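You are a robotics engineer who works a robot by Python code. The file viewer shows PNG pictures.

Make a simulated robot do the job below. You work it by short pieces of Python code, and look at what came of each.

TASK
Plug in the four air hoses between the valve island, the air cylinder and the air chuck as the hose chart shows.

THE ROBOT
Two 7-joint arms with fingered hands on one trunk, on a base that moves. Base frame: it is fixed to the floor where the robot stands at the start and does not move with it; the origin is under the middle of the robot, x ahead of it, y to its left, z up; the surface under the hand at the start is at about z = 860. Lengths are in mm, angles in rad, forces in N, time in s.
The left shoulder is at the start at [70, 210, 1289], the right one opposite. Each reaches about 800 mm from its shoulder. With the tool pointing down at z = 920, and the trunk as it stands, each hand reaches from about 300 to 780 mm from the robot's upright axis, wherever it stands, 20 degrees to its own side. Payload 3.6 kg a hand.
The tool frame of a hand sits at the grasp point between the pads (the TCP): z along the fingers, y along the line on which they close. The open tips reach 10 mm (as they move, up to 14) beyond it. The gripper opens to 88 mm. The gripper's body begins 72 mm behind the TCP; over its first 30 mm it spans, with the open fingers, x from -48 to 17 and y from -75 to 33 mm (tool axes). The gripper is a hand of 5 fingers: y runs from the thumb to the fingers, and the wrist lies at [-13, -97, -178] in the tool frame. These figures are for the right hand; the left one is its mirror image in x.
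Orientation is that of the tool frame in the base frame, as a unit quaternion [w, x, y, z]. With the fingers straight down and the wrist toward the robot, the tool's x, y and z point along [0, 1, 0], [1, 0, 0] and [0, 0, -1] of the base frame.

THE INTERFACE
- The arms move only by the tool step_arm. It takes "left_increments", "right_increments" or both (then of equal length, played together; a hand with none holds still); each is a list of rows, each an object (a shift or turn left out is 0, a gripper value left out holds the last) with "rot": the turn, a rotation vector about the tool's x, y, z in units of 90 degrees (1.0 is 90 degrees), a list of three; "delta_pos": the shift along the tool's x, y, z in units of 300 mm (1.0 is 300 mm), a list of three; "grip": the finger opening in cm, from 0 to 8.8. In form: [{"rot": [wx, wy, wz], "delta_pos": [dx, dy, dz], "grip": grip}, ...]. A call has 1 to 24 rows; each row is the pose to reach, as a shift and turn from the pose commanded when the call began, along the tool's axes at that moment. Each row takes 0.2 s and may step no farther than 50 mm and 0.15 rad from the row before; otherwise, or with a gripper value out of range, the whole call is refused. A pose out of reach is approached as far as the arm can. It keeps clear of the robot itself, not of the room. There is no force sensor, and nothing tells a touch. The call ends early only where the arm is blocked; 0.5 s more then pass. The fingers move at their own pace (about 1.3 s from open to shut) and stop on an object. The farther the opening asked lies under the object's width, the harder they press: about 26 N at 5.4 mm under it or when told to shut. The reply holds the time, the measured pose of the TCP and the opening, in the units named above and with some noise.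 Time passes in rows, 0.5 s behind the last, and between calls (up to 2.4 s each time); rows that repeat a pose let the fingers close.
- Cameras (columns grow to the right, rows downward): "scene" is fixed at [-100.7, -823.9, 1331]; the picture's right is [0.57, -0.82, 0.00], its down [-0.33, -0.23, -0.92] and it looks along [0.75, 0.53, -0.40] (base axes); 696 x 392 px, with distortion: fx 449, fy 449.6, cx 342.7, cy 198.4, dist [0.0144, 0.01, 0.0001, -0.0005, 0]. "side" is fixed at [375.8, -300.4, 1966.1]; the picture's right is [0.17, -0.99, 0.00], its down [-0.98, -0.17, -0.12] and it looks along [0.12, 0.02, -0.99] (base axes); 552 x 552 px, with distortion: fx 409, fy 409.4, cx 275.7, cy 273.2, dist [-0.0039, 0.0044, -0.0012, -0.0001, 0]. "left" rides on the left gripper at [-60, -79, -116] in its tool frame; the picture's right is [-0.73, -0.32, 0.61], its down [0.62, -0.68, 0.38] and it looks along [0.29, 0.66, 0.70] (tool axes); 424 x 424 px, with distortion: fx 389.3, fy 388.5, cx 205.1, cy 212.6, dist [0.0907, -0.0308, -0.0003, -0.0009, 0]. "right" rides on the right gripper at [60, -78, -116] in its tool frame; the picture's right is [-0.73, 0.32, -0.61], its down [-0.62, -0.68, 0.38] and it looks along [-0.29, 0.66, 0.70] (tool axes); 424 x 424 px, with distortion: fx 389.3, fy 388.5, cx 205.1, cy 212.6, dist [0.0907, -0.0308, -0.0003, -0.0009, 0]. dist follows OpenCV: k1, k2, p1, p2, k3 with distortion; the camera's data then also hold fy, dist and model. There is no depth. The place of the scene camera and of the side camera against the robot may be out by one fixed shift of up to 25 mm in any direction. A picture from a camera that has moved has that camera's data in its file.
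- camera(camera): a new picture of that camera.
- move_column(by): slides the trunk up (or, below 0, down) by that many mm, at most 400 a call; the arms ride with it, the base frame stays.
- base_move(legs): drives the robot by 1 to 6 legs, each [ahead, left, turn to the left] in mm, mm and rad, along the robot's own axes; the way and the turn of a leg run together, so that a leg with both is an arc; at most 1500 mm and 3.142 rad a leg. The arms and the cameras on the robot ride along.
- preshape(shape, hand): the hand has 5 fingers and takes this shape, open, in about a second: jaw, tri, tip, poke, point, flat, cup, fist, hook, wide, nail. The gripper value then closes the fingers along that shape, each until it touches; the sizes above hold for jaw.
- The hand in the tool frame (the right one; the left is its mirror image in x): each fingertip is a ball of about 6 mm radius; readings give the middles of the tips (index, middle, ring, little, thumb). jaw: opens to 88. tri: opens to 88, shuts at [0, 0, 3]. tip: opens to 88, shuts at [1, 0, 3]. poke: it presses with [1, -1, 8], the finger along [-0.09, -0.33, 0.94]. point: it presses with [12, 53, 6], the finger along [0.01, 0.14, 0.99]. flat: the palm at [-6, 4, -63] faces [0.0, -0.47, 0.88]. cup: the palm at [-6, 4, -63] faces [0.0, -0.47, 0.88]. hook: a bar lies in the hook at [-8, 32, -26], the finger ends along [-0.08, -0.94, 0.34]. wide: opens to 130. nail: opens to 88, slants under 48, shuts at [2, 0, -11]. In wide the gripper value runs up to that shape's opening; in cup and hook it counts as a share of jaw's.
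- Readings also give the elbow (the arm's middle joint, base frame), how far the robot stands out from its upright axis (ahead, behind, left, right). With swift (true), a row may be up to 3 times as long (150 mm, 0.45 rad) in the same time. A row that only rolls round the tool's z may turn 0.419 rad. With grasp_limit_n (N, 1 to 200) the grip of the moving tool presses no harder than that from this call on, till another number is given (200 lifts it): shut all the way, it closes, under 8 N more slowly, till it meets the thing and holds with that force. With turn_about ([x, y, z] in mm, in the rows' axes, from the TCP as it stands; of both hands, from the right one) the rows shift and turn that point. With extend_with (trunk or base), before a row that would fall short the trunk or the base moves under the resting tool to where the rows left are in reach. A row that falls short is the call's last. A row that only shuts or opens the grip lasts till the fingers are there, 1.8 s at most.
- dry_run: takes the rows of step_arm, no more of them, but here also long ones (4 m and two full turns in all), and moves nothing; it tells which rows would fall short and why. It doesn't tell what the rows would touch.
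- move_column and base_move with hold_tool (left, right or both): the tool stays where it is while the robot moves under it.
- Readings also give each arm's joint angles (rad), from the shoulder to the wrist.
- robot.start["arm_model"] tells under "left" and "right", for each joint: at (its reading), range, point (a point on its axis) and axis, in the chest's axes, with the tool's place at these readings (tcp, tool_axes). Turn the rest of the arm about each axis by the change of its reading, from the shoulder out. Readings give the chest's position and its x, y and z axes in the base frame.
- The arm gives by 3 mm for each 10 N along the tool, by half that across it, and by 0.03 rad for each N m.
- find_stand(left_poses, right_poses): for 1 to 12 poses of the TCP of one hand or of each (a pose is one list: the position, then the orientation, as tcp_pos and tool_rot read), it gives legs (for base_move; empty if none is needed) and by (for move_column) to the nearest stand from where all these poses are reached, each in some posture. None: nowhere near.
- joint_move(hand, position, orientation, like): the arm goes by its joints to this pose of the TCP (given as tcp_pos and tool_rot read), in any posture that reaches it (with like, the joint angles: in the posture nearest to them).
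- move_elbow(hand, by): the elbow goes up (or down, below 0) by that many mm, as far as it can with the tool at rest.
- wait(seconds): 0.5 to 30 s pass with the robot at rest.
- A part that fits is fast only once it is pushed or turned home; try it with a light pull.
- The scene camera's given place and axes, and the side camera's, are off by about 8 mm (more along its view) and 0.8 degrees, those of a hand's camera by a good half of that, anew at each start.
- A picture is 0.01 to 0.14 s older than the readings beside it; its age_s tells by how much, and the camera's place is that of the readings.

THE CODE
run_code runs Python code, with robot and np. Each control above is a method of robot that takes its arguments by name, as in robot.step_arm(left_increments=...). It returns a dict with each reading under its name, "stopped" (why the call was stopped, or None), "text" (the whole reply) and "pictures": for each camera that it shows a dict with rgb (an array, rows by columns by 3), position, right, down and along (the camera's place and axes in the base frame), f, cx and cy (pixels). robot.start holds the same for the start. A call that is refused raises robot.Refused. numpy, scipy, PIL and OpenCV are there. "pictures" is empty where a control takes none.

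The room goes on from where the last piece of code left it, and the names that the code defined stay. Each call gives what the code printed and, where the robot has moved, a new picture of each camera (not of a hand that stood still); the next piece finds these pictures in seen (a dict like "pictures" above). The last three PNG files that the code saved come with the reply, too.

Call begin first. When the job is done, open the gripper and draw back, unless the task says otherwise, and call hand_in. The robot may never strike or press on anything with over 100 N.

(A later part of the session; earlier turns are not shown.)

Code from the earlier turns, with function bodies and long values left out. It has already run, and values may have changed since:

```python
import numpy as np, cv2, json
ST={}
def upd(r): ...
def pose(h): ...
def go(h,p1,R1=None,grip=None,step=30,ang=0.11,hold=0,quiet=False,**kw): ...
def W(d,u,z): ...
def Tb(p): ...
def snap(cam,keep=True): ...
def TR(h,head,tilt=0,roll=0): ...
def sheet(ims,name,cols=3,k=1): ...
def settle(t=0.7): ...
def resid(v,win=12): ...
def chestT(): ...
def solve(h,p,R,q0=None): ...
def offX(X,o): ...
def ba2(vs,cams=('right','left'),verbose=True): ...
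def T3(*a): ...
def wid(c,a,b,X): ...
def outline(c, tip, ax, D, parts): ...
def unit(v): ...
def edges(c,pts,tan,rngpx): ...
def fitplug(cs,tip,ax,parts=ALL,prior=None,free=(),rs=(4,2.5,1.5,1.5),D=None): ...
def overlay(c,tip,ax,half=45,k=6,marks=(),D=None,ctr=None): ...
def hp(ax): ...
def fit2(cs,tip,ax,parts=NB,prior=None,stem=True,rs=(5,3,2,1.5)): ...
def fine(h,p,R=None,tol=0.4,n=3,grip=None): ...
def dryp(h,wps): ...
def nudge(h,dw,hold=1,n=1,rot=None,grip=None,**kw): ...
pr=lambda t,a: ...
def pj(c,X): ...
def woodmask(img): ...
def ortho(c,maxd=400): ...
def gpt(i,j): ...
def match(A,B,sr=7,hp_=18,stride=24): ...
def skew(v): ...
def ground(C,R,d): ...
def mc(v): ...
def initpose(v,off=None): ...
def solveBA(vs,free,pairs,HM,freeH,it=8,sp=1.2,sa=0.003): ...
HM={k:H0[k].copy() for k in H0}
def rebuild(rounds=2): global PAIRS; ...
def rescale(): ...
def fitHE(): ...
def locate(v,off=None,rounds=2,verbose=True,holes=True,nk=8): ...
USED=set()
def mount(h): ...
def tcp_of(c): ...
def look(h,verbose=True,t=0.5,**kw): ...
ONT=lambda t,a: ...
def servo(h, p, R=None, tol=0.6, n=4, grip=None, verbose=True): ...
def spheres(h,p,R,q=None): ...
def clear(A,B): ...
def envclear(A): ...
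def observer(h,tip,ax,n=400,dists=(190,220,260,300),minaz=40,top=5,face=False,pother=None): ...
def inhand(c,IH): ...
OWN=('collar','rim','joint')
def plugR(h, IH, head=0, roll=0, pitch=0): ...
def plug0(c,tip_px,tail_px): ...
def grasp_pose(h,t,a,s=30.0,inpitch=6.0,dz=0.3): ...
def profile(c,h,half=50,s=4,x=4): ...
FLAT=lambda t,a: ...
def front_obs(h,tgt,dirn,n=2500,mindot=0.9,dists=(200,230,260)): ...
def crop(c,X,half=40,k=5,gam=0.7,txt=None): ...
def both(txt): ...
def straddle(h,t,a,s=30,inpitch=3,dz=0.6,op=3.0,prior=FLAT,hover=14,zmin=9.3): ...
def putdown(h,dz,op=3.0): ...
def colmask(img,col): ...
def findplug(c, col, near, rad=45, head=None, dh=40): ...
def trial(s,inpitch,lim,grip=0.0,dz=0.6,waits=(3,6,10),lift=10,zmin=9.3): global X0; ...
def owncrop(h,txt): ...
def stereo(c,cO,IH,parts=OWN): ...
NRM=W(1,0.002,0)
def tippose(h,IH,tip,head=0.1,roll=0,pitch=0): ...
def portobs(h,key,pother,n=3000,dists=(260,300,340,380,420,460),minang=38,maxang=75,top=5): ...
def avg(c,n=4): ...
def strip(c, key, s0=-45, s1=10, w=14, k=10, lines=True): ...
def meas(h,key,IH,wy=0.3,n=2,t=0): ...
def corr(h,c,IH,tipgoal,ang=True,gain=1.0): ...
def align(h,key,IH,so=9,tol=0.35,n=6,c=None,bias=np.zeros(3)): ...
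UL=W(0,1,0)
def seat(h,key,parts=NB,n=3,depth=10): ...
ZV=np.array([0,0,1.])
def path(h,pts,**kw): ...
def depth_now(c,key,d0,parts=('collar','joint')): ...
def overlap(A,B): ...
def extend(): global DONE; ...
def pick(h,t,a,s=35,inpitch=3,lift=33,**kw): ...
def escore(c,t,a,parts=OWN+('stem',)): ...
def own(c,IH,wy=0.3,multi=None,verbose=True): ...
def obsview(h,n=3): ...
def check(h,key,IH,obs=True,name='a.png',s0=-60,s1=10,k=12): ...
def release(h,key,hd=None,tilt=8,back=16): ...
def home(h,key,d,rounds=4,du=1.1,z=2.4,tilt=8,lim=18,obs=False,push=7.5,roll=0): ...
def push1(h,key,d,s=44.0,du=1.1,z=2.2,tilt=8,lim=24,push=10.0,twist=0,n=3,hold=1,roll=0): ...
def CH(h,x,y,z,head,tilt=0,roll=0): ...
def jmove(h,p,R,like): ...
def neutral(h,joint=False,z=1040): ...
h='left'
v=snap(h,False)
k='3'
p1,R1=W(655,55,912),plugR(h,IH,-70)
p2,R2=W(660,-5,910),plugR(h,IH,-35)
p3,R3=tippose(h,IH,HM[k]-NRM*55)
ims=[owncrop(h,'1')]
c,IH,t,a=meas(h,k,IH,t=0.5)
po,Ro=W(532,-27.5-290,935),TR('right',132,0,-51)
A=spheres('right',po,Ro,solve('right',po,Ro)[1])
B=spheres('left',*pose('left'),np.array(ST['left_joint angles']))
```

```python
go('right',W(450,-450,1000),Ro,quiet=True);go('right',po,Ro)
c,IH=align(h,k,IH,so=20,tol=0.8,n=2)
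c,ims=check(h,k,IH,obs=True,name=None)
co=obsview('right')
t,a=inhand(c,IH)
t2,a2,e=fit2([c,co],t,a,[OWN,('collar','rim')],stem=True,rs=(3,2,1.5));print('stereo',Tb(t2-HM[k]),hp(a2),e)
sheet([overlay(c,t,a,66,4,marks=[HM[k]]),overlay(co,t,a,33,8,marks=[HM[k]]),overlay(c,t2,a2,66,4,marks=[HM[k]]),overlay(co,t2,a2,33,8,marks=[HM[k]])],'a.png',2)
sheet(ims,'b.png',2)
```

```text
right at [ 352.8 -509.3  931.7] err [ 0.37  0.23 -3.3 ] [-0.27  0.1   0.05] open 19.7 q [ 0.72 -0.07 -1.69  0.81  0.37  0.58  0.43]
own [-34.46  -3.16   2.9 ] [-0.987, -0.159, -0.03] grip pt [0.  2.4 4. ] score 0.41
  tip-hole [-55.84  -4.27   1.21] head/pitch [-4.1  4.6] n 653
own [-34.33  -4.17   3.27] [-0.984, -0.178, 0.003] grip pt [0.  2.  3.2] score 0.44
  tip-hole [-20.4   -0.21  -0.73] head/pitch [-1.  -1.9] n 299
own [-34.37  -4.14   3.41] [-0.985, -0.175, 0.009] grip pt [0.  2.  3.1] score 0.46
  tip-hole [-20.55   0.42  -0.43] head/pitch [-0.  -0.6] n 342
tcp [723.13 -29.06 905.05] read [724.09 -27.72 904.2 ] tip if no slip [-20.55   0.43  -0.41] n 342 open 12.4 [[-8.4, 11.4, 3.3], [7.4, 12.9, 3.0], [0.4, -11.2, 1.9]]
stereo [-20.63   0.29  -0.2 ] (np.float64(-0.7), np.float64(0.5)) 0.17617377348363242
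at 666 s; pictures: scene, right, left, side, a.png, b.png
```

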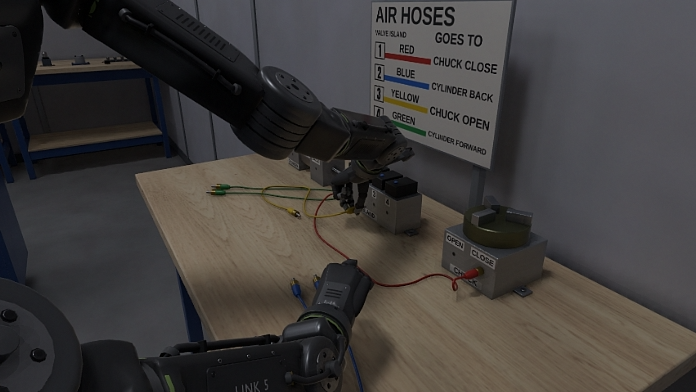

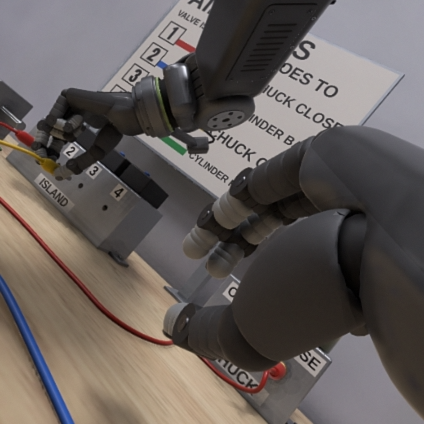

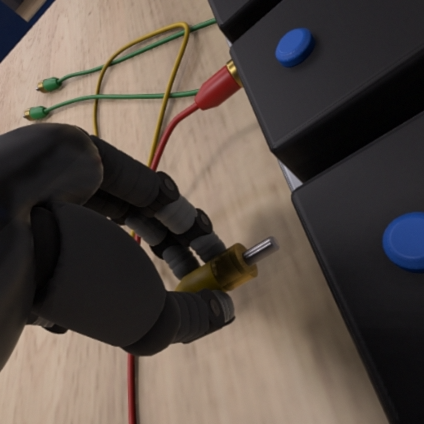

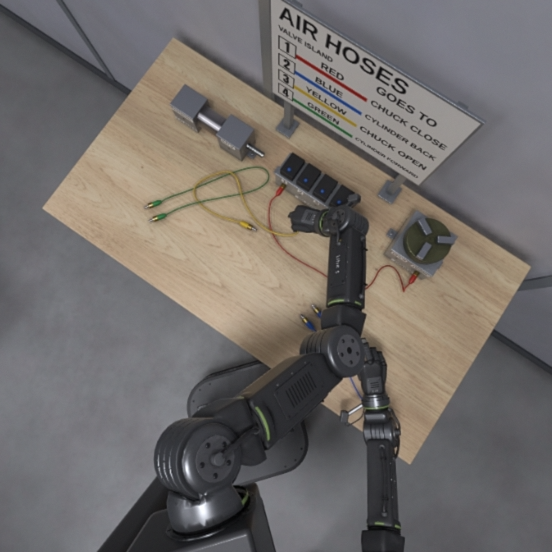

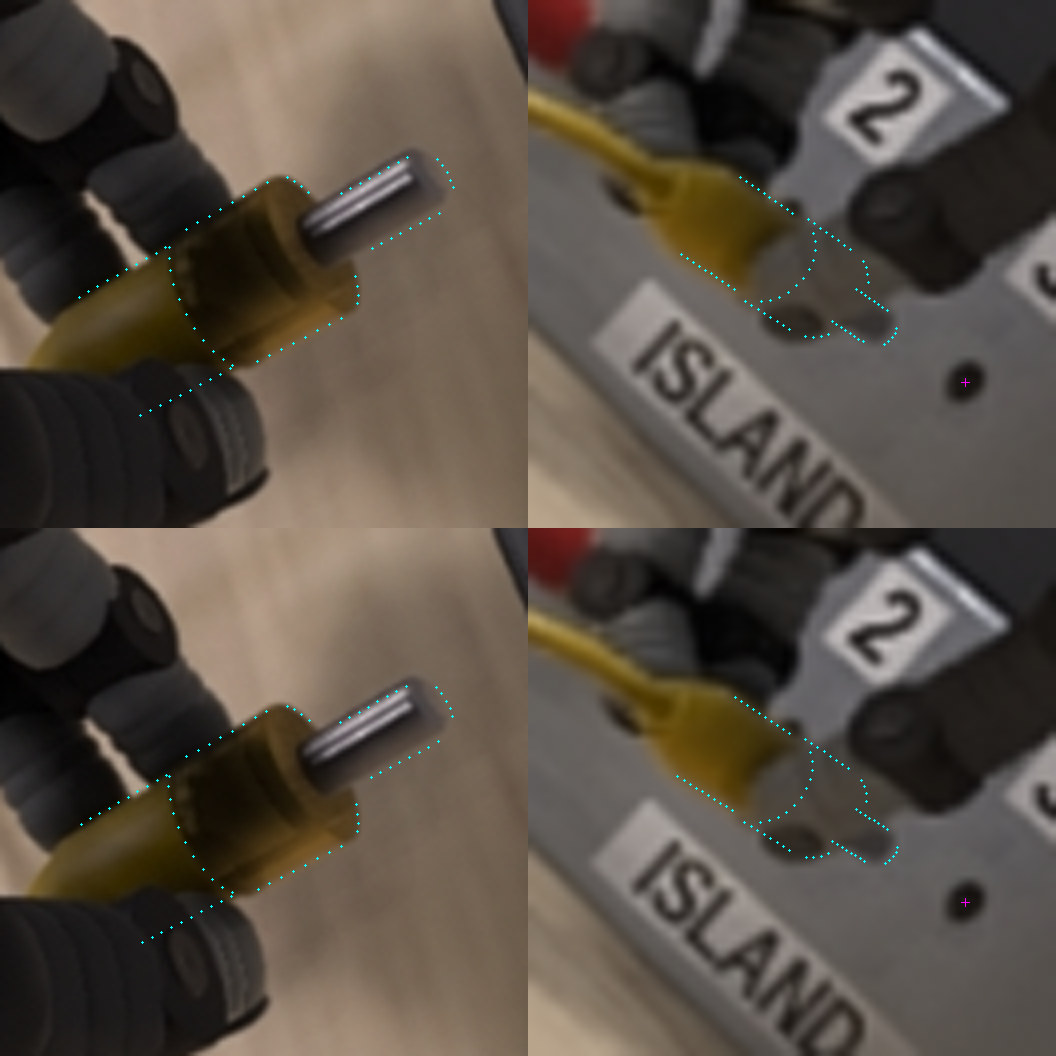

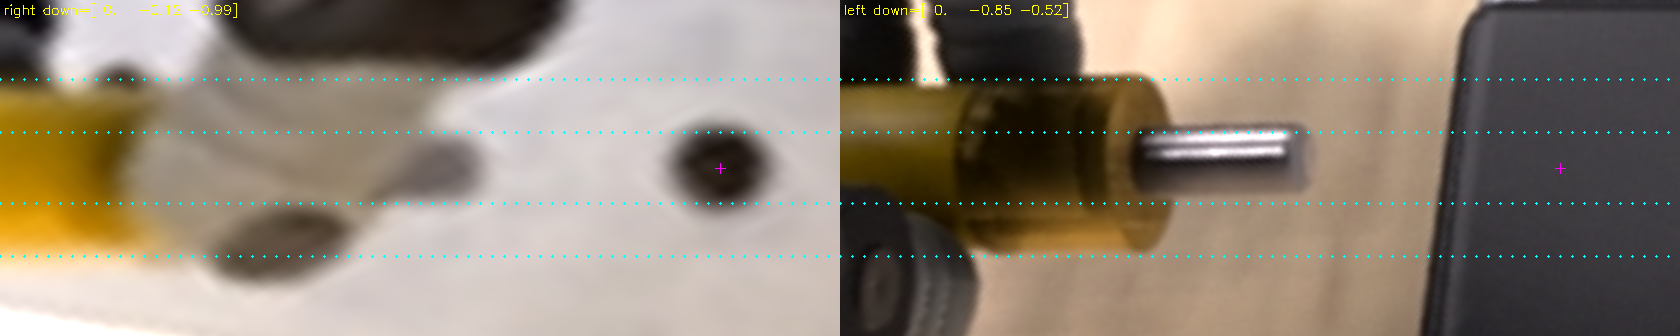

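```python
def stemprof(c,t,a,s0=2.5,s1=8.5,w=6.5,k=10):
    l=unit(np.cross(unit(c['position']-t),a));l=l if l[2]<0 else -l
    S_,Wv=np.meshgrid(np.arange(s0,s1,0.25),np.arange(-w,w+1e-6,1/k));uv,_=pj(c,t-S_[...,None]*a+Wv[...,None]*l);uv=uv.astype('f4')
    im=cv2.remap(c.get('rgbf',c['rgb']).astype('f4'),uv[...,0],uv[...,1],cv2.INTER_LINEAR).mean(1)
    return Wv[:,0],im,l
def stemoff(c,t,a,**kw):
    w,im,l=stemprof(c,t,a,**kw);ch=(im[:,0]-im[:,2])/(im.sum(1)+1)
    ins=np.median(ch[np.abs(w)<1.8]);ed=[]
    for sg in(-1,1):
        m=(w*sg>4.6);out=np.median(ch[m]);half=(ins+out)/2
        ww=w[w*sg>=0][::sg];cc_=ch[w*sg>=0][::sg];i=np.where(cc_<half)[0]
        if out-ins<0.03 or len(i)==0 or i[-1]+1>=len(ww):return None
        i=i[-1];ed.append(ww[i]+(ww[i+1]-ww[i])*(half-cc_[i])/(cc_[i+1]-cc_[i]))
    return (ed[0]+ed[1])/2,ed[1]-ed[0],l
t,a=inhand(c,IH)
w,im,l=stemprof(c,t,a);ch=(im[:,0]-im[:,2])/(im.sum(1)+1)
for i in range(0,len(w),5):print(round(w[i],1),im[i].round(0),round(ch[i],3))
print(stemoff(c,t,a),Tb(l))
```

```text
-6.5 [119. 103.  88.] 0.099
-6.0 [118. 102.  88.] 0.099
-5.5 [116. 101.  86.] 0.1
-5.0 [115.  99.  85.] 0.101
-4.5 [114.  99.  85.] 0.098
-4.0 [114.  99.  87.] 0.089
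-3.5 [95. 83. 76.] 0.077
-3.0 [109.  99.  98.] 0.034
-2.5 [168. 159. 162.] 0.011
-2.0 [127. 120. 124.] 0.009
-1.5 [132. 125. 129.] 0.006
-1.0 [128. 122. 126.] 0.006
-0.5 [47. 42. 44.] 0.023
-0.0 [43. 37. 37.] 0.05
0.5 [56. 48. 46.] 0.067
1.0 [67. 58. 53.] 0.081
1.5 [78. 66. 59.] 0.092
2.0 [85. 73. 63.] 0.1
2.5 [100.  87.  75.] 0.097
3.0 [108.  94.  81.] 0.098
3.5 [109.  94.  80.] 0.099
4.0 [109.  95.  81.] 0.099
4.5 [110.  95.  81.] 0.1
5.0 [110.  96.  81.] 0.101
5.5 [111.  96.  82.] 0.101
6.0 [112.  97.  82.] 0.102
6.5 [112.  97.  82.] 0.103
(np.float64(-1.314931640574454), np.float64(4.30642631562633), array([-0.36, -0.77, -0.52])) [-0.01 -0.85 -0.52]
at 666 s; pictures: none, as the robot has not moved
```

```python
def stemoff(c,t,a,thr=0.13,**kw):
    w,im,l=stemprof(c,t,a,**kw);ed=[]
    for sg in(-1,1):
        m=(w*sg>5.0);bg=im[m].mean(0)
        ww=w[w*sg>=0][::sg];dv=np.abs(im[w*sg>=0][::sg]-bg).max(1)/bg.max();dv[np.abs(ww)>5.0]=0
        i=np.where(dv>thr)[0]
        if len(i)==0 or abs(ww[i[-1]])>4.8:return None
        i=i[-1];ed.append(ww[i]+(ww[i+1]-ww[i])*(dv[i]-thr)/(dv[i]-dv[i+1]))
    return (ed[0]+ed[1])/2,ed[1]-ed[0],l
print(stemoff(c,t,a))
def stemfix(c,IH,verbose=True):
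    t,a=inhand(c,IH);r=stemoff(c,t,a)
    if r is None or not(5.4<r[1]<6.7):
        if verbose:print('  stem: no clean edges',r and r[:2])
        return IH
    o,wd,l=r;pv=t-a*29;a2=unit(t-a*5.5+l*o-pv);t2=pv+a2*29;pc,Rg=tcp_of(c)
    if verbose:print('  stem off %.2f width %.2f'%(o,wd))
    return dict(t=Rg.T@(t2-pc),a=Rg.T@a2,score=IH.get('score'))
def meas(h,key,IH,wy=0.3,n=2,t=0):
    if t:settle(t)
    v=snap(h,False);v=avg(v,n);c=locate(v,verbose=False,rounds=2);IH=stemfix(c,own(c,IH,wy));t_,a=inhand(c,IH)
    e=t_-HM[key];print('  tip-hole',Tb(e),'head/pitch',np.array(hp(a)),'n',v['n']);return c,IH,t_,a
c,IH=align(h,k,IH,so=12.5,tol=0.35,n=4)
c,ims=check(h,k,IH,obs=True,name='a.png')
```

```text
(np.float64(-0.6128745776636211), np.float64(6.023938983680268), array([-0.36, -0.77, -0.52]))
own [-34.38  -4.18   3.35] [-0.984, -0.176, 0.007] grip pt [0.  2.  3.1] score 0.47
  stem off -0.62 width 6.01
  tip-hole [-20.55   1.05   0.06] head/pitch [1.2 0.3] n 340
own [-34.49  -4.4    3.23] [-0.984, -0.175, 0.018] grip pt [0.  1.7 2.6] score 0.42
  stem: no clean edges (np.float64(-1.3265001613829701), np.float64(4.870570410127057))
  tip-hole [-12.87  -1.79   0.06] head/pitch [ 0.1 -1.1] n 189
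own [-34.96  -3.03   3.67] [-0.99, -0.143, 0.015] grip pt [0.  2.  3.1] score 0.43
  stem: no clean edges (np.float64(-1.2792383009844186), np.float64(4.943682849408467))
  tip-hole [-12.74   1.86  -0.11] head/pitch [ 2.  -0.9] n 187
own [-34.96  -2.94   3.89] [-0.99, -0.14, 0.023] grip pt [0.  2.  3.1] score 0.49
  stem off -0.71 width 5.87
  tip-hole [-13.22   0.59   0.84] head/pitch [2.1 0.7] n 256
own [-34.68  -3.49   3.78] [-0.987, -0.156, 0.025] grip pt [0.  2.  2.9] score 0.45
  stem off -0.71 width 5.90
  tip-hole [-12.62  -0.32   0.07] head/pitch [-0.7  0. ] n 258
tcp [730.74 -29.24 905.13] read [731.61 -27.59 904.3 ] tip if no slip [-12.6   -0.3    0.14] n 257 open 12.4 [[-8.4, 11.4, 3.3], [7.4, 12.9, 3.0], [0.4, -11.7, 2.2]]
at 668 s; pictures: scene, left, side, a.png
```

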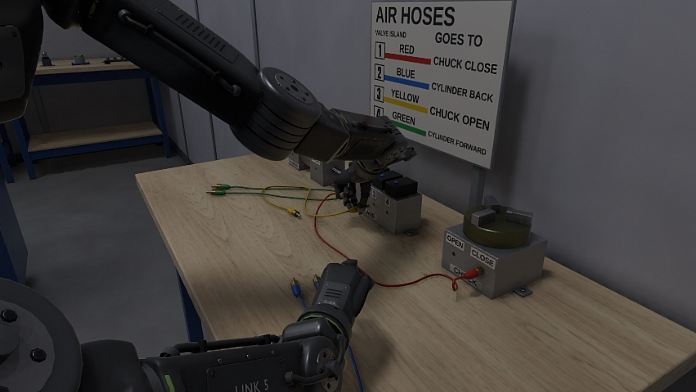

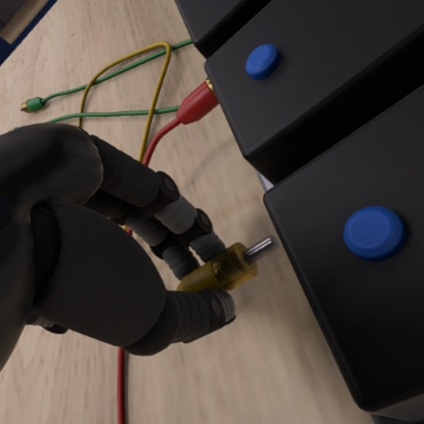

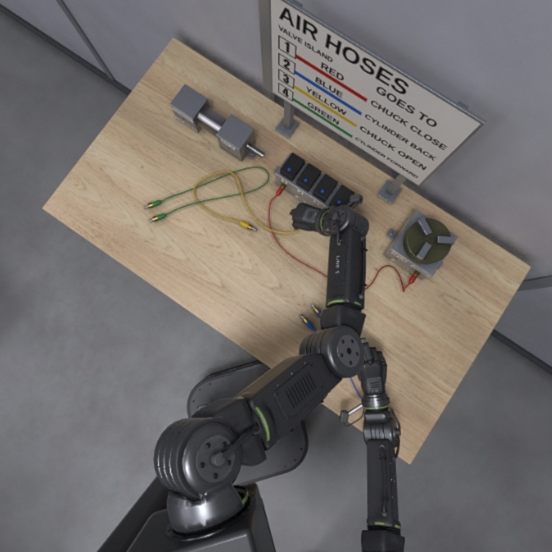

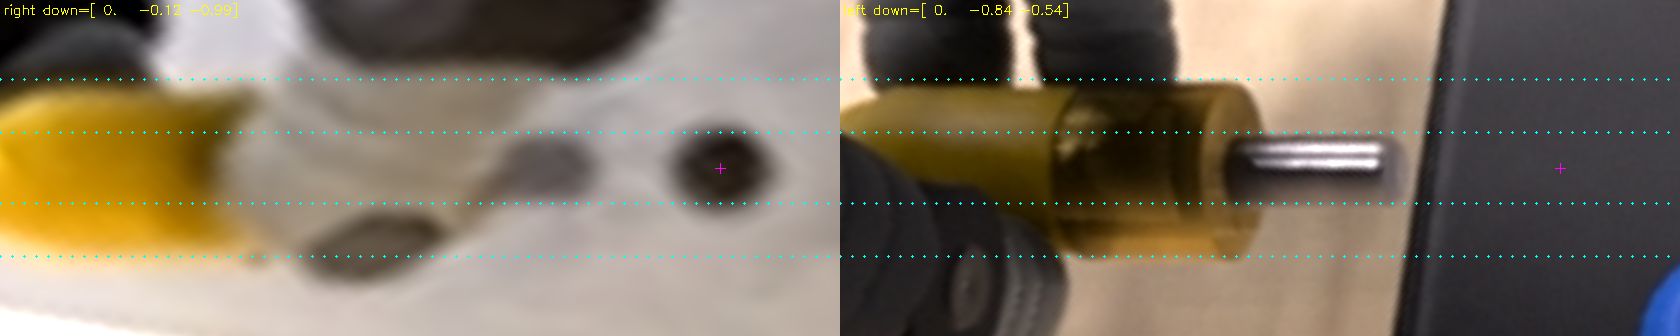

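```python
USED.add(k)
nudge(h,NRM*17,n=6,hold=1)
c,ims=check(h,k,IH,obs=True,name='a.png')
```

```text
tcp [746.49 -29.54 904.29] read [747.02 -27.38 904.5 ] tip if no slip [ 3.14 -0.67 -0.81] n 89 open 12.4 [[-8.4, 11.4, 3.3], [7.4, 12.9, 3.0], [0.4, -11.7, 2.2]]
at 670 s; pictures: scene, left, side, a.png
```

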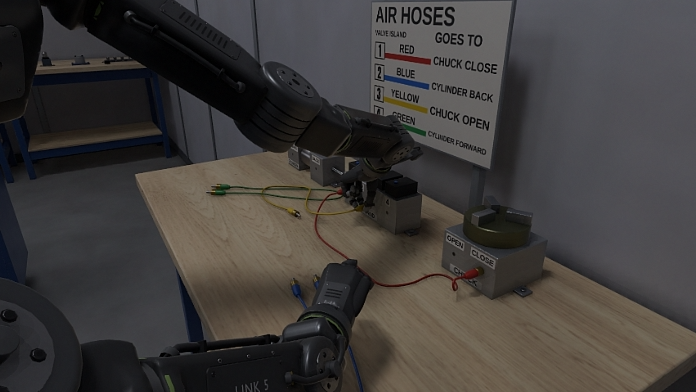

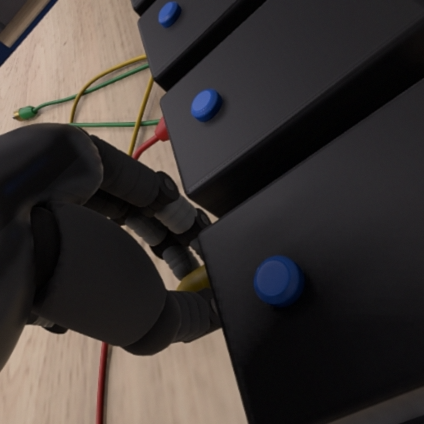

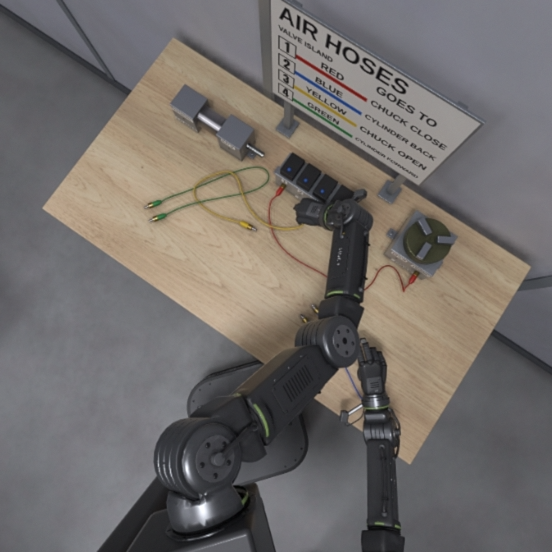

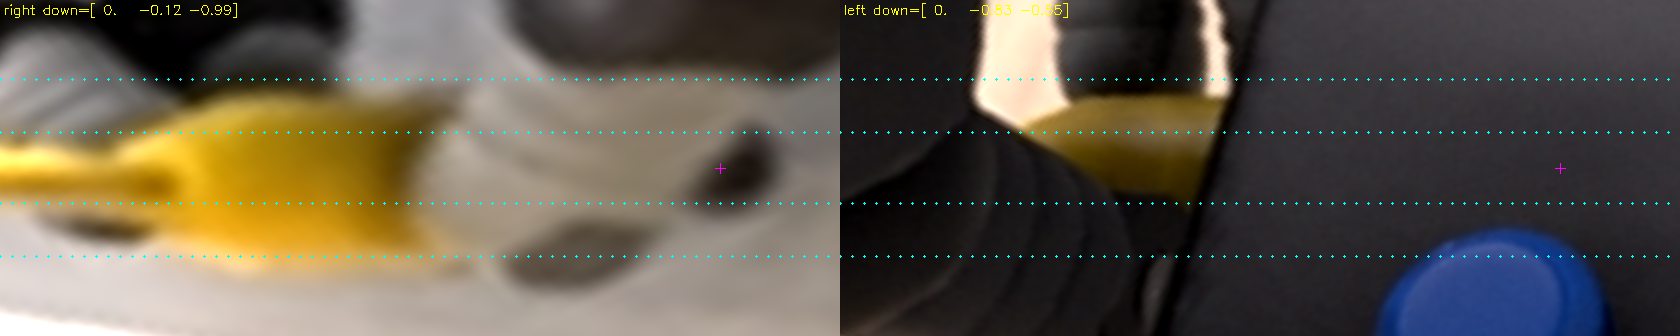

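```python
nudge(h,UL*0.6+ZV*0.7+NRM*1,hold=0,grasp_limit_n=8)
nudge(h,NRM*6.5,n=3,hold=1)
c,ims=check(h,k,IH,obs=True,name='a.png')
```

```text
tcp [753.83 -28.34 904.79] read [755.42 -26.3  905.2 ] tip if no slip [10.49  0.51 -0.29] n 83 open 11.5 [[-6.8, 11.3, 3.4], [7.0, 11.6, 1.9], [1.7, -11.8, 2.3]]
at 672 s; pictures: scene, left, side, a.png
```

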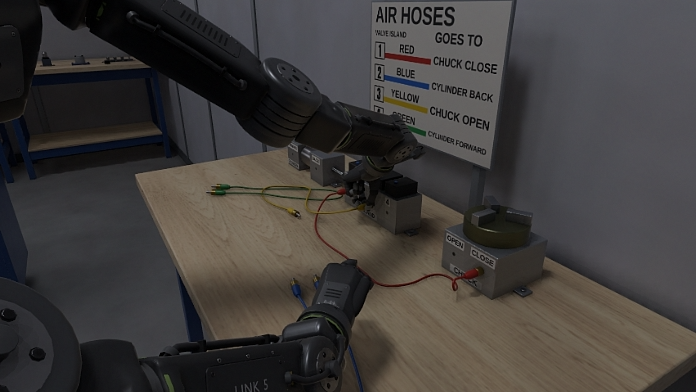

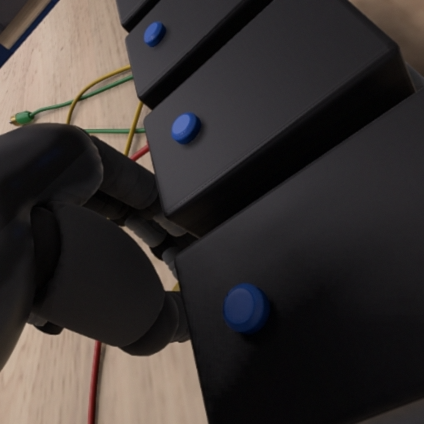

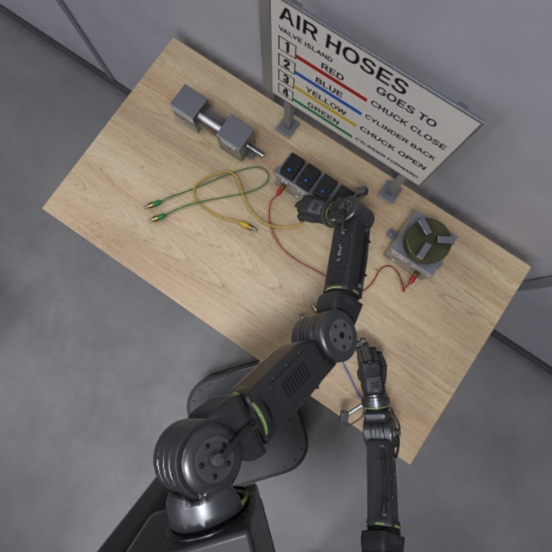

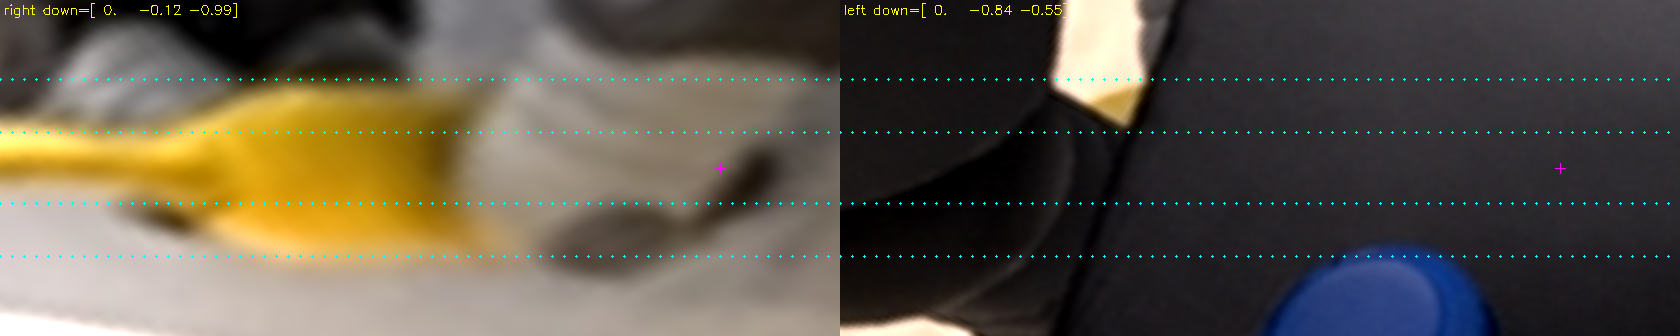

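```python
pts=[NRM*0.5-UL*0.9,NRM*0.8-UL*0.5-ZV*0.8,NRM*1.1+UL*0.3-ZV*0.8,NRM*1.4+UL*0.4+ZV*0.3,NRM*1.7-UL*0.5+ZV*0.6,NRM*2-UL*0.5,NRM*2-UL*0.5]
path(h,pts)
c,ims=check(h,k,IH,obs=True,name='a.png')
```

```text
tcp [755.06 -28.4  905.34] read [756.48 -26.7  905.2 ] tip if no slip [11.72  0.42  0.27] n 83 open 11.3 [[-6.8, 11.3, 3.4], [7.0, 11.6, 1.9], [0.5, -10.9, 2.2]]
at 673 s; pictures: scene, side, a.png
```

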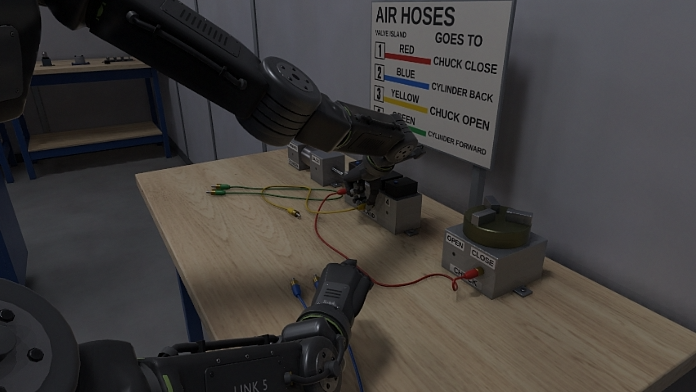

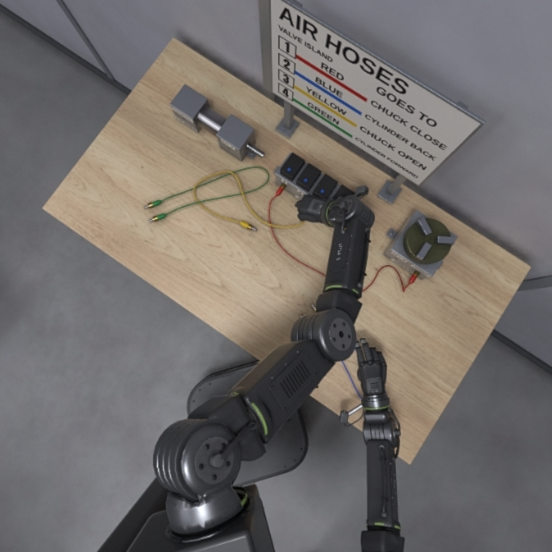

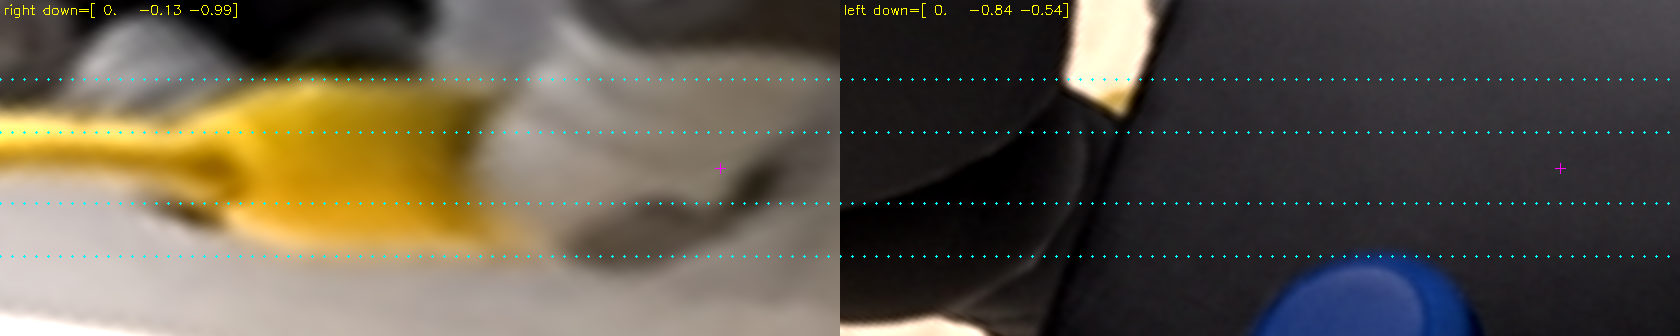

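```python
path(h,[NRM*0.7-ZV*0.5,NRM*1.4-UL*0.5-ZV*0.3,NRM*2-UL*0.3,NRM*2-UL*0.3])
c,ims=check(h,k,IH,obs=True,name=None)
release(h,k)
v=avg(snap(h,False),2);c=locate(v,verbose=False);d=depth_now(c,k,9.0,('collar','joint','body'))
co=obsview('right');ims+= [strip(co,k,-60,10,14,12),strip(c,k,-60,10,14,12)];sheet(ims,'a.png',2)
```

```text
tcp [755.93 -28.8  906.07] read [757.51 -26.78 905.9 ] tip if no slip [12.59  0.04  0.98] n 89 open 9.7 [[-6.8, 11.3, 3.4], [7.0, 11.6, 1.9], [0.5, -10.9, 2.2]]
left at [ 645.3 -327.4  926.3] err [-4.1  -1.08  0.28] [-0.18  0.12 -0.06] open 28.0 q [ 0.91 -0.07  1.62  1.34 -1.44 -0.87  1.1 ]
  depth 9.56 [-0.6 -0.8] e 0.10
at 678 s; pictures: scene, left, side, a.png
```

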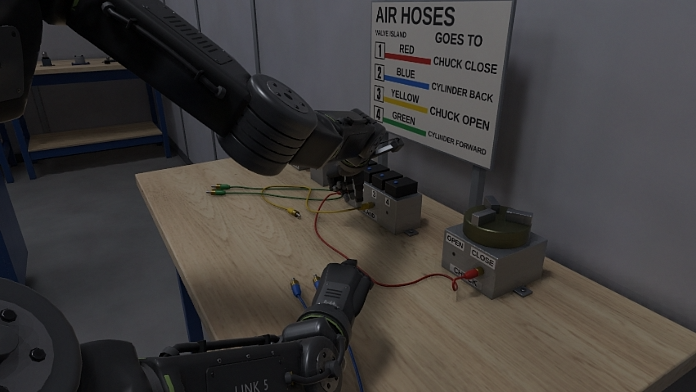

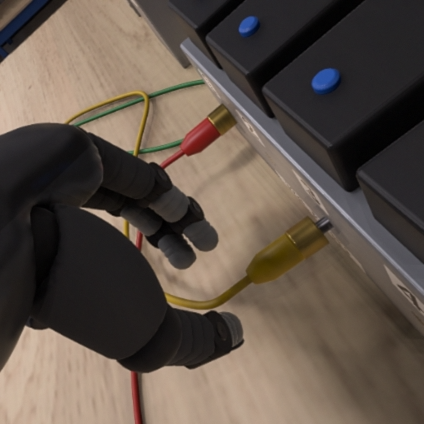

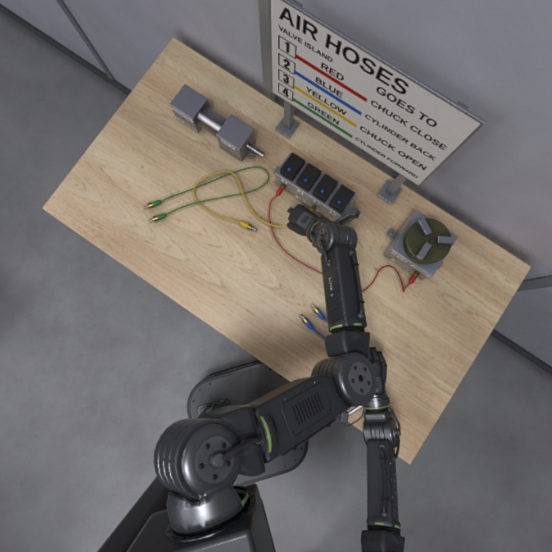

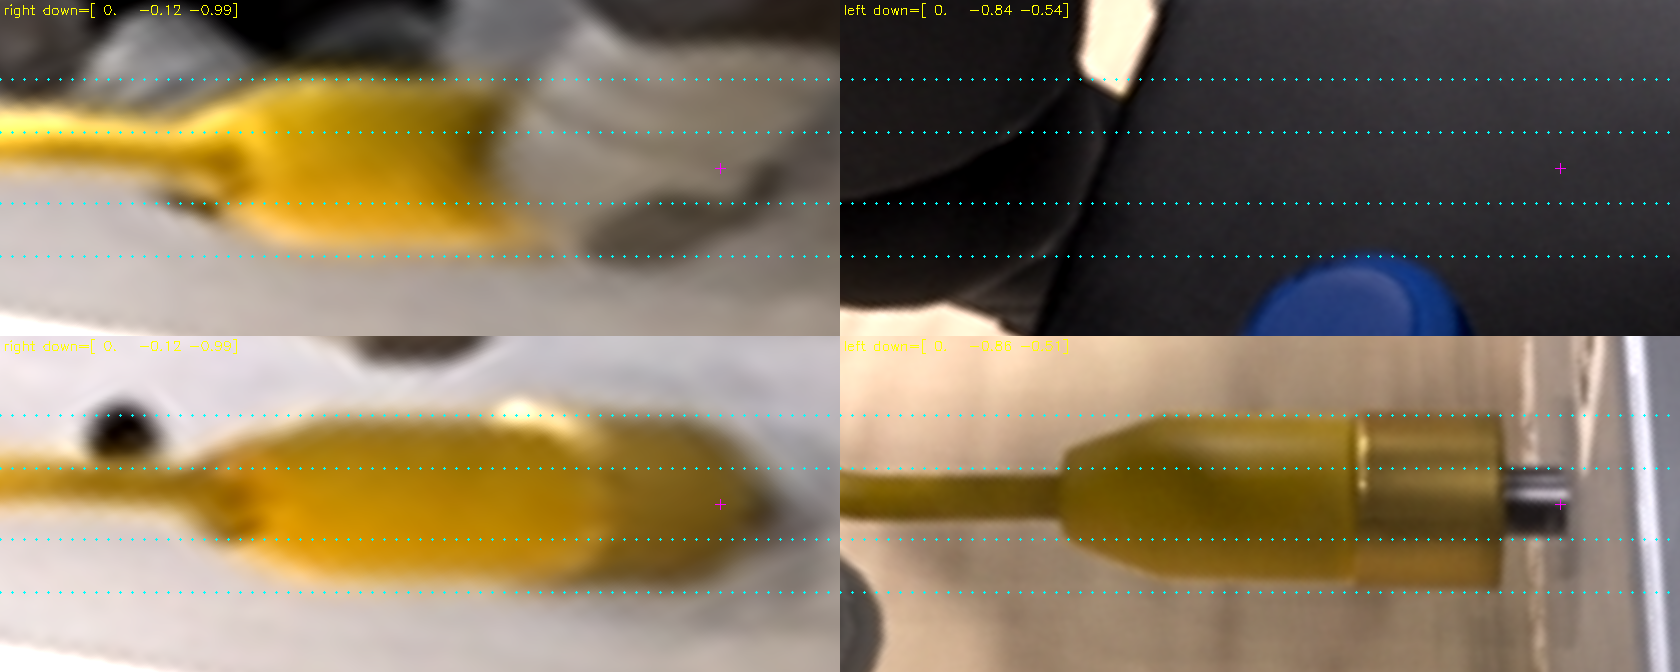

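```python
upd(robot.preshape(shape='tip',hand=h));nudge(h,[0,0,0],grip=2.8,hold=1,grasp_limit_n=200)
d,ims=push1(h,k,d,du=1.6)
co=obsview('right');ims.append(strip(co,k,-60,10,14,8));sheet(ims,'a.png',3)
```

```text
pinch err [ 0.5  -0.21  0.01] pushed 4.1 of 10.0 off [0.87 0.07] open 6.6 [[-1.6, 9.2, 3.6], [2.1, -9.0, 1.0]]
  depth 9.87 [-0.9 -1.5] e 0.07
at 695 s; pictures: scene, left, side, a.png
```

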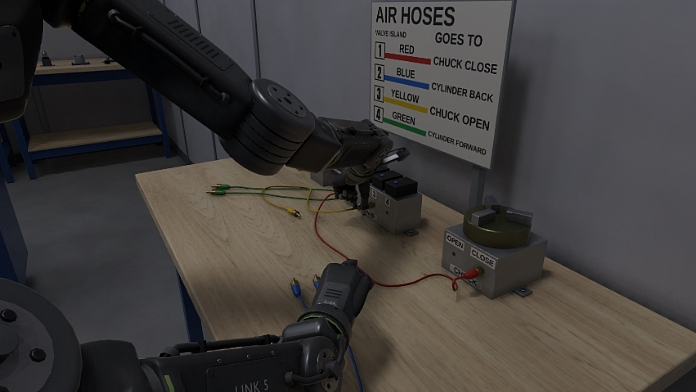

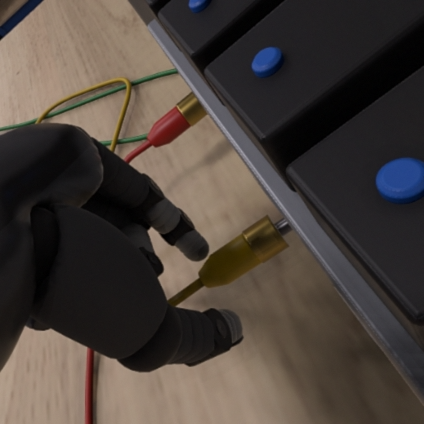

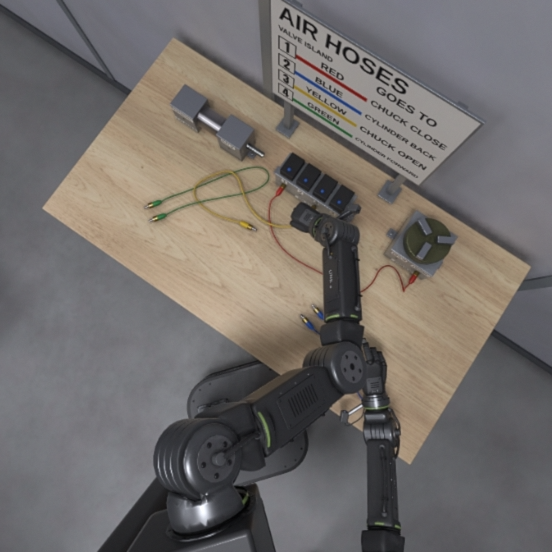

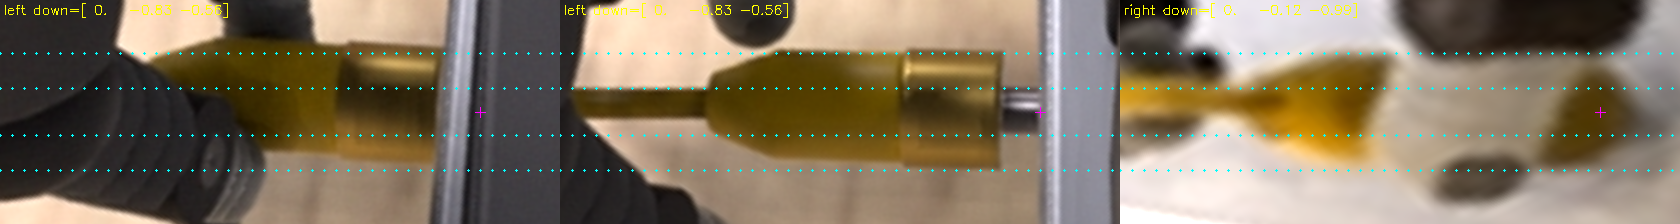

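```python
def pinch(h,key,d,s=44.0,du=1.6,z=2.2,tilt=8,lim=24,roll=0):
    sg=1 if h=='right' else -1;Rp=TR(h,2*sg,tilt,roll)
    gp=HM[key]+NRM*(d-s)+UL*du*sg+ZV*z
    if pose(h)[0][2]>gp[2]+10:servo(h,gp+[0,0,15],Rp,tol=1.5,n=2,verbose=False)
    v,c=servo(h,gp,Rp,tol=0.55,n=4,verbose=False);p0,R0=tcp_of(c)
    nudge(h,[0,0,0],grip=0.0,hold=1,grasp_limit_n=lim);return gp
def two(h,key,gp,obs=True):
    v=avg(snap(h,False),2);c=locate(v,verbose=False,rounds=1);pc=tcp_of(c)[0]
    print('tcp-gp',Tb(pc-gp),'open',ST[h+'_opening'],[ST[h+'_fingertips'][i] for i in(0,4)])
    ims=[strip(c,key,-60,10,14,10)]
    if obs:ims.append(strip(obsview('left' if h=='right' else 'right'),key,-60,10,14,10))
    return c,ims
gp=pinch(h,k,d,du=3.2,z=1.8)
c,ims=two(h,k,gp)
nudge(h,NRM*4,n=2,hold=1);c,i2=two(h,k,gp);sheet(ims+i2,'a.png',2)
```

```text
tcp-gp [-0.51  0.07 -0.47] open 9.5 [[0.6, 12.4, 3.7], [0.1, -7.1, 2.0]]
tcp-gp [ 1.23  0.83 -0.03] open 9.3 [[0.6, 12.4, 3.7], [0.7, -7.1, 2.6]]
at 700 s; pictures: scene, left, side, a.png
```

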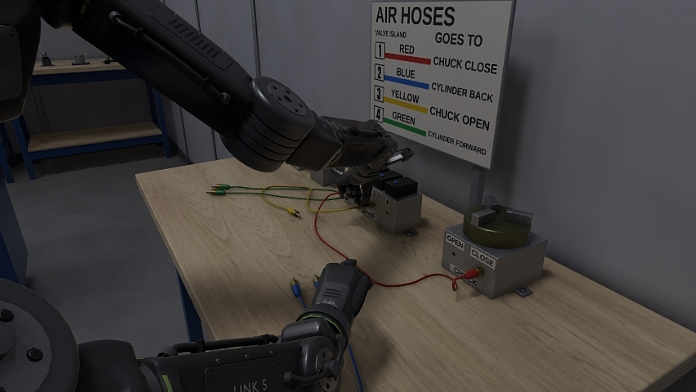

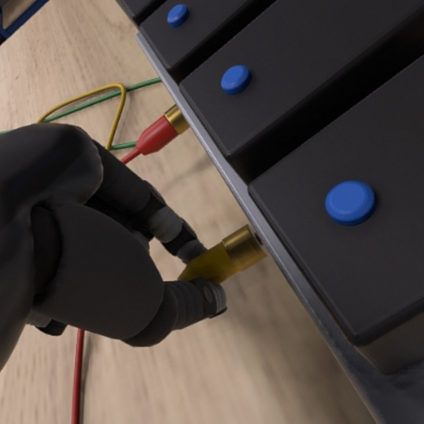

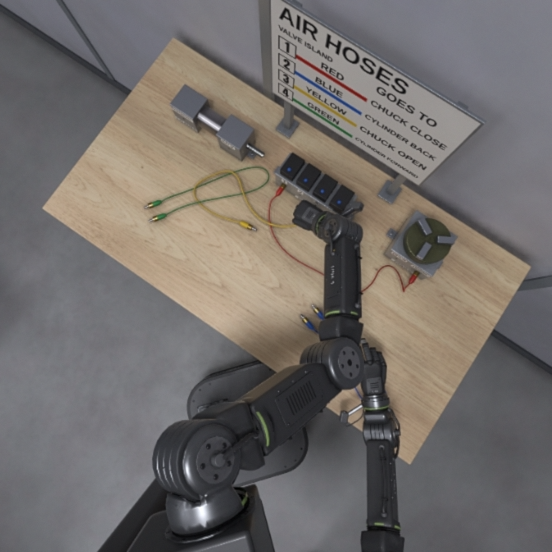

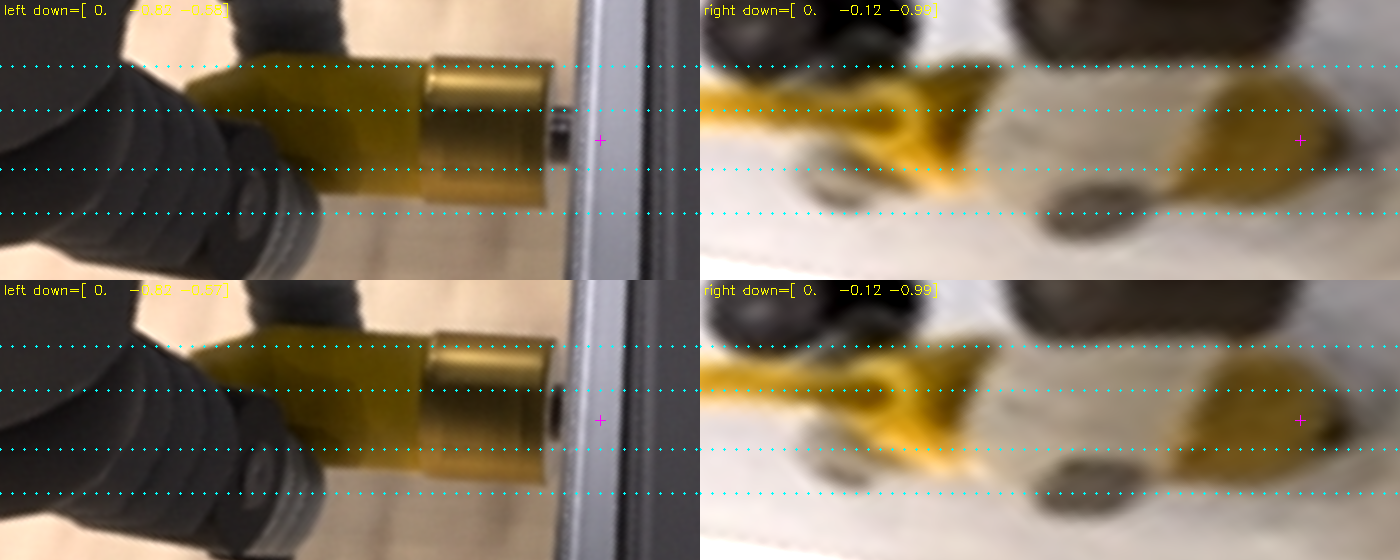

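```python
nudge(h,-ZV*2.6-UL*1.3,n=1,hold=1);c,ims=two(h,k,gp)
nudge(h,NRM*4,n=2,hold=1);c,i2=two(h,k,gp);sheet(ims+i2,'a.png',2)
```

```text
tcp-gp [ 1.53  0.83 -2.11] open 9.3 [[0.6, 12.4, 3.7], [0.7, -6.3, 1.4]]
tcp-gp [ 2.7   0.19 -1.89] open 9.2 [[-0.4, 12.4, 3.3], [0.7, -6.3, 1.4]]
at 701 s; pictures: scene, side, a.png
```

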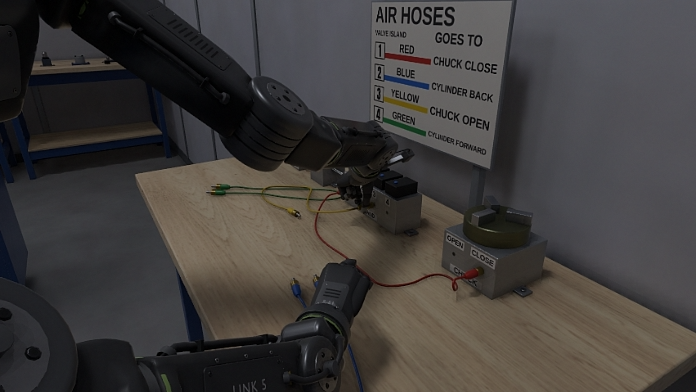

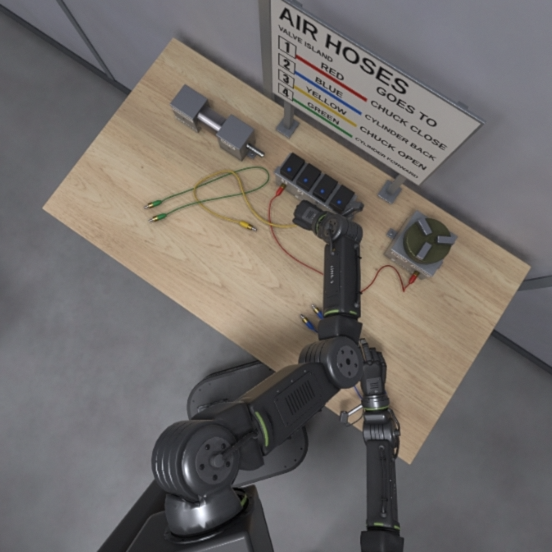

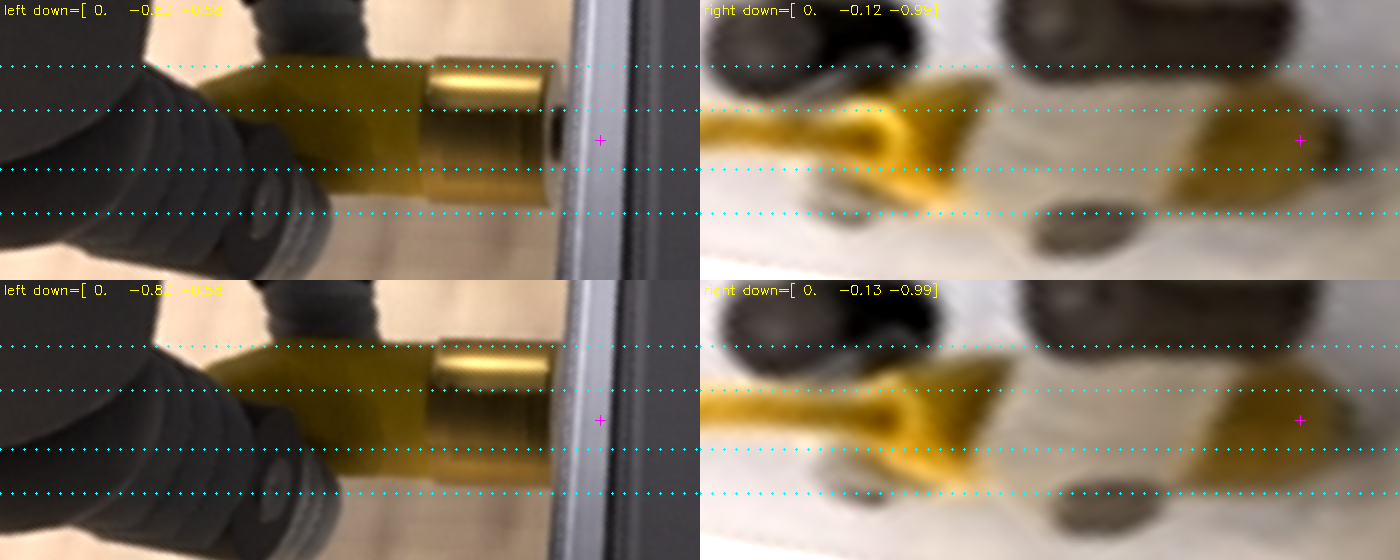

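```python
nudge(h,-UL*1.4-ZV*0.3+NRM*0.5,n=1,hold=1);c,ims=two(h,k,gp)
nudge(h,NRM*3,n=2,hold=1);c,i2=two(h,k,gp);sheet(ims+i2,'a.png',2)
```

```text
tcp-gp [ 3.25 -0.88 -2.11] open 9.2 [[-0.4, 12.4, 3.3], [0.7, -6.3, 1.4]]
tcp-gp [ 7.41 -0.97 -2.55] open 9.2 [[-0.4, 12.4, 3.3], [0.7, -6.3, 1.4]]
at 703 s; pictures: scene, left, side, a.png
```

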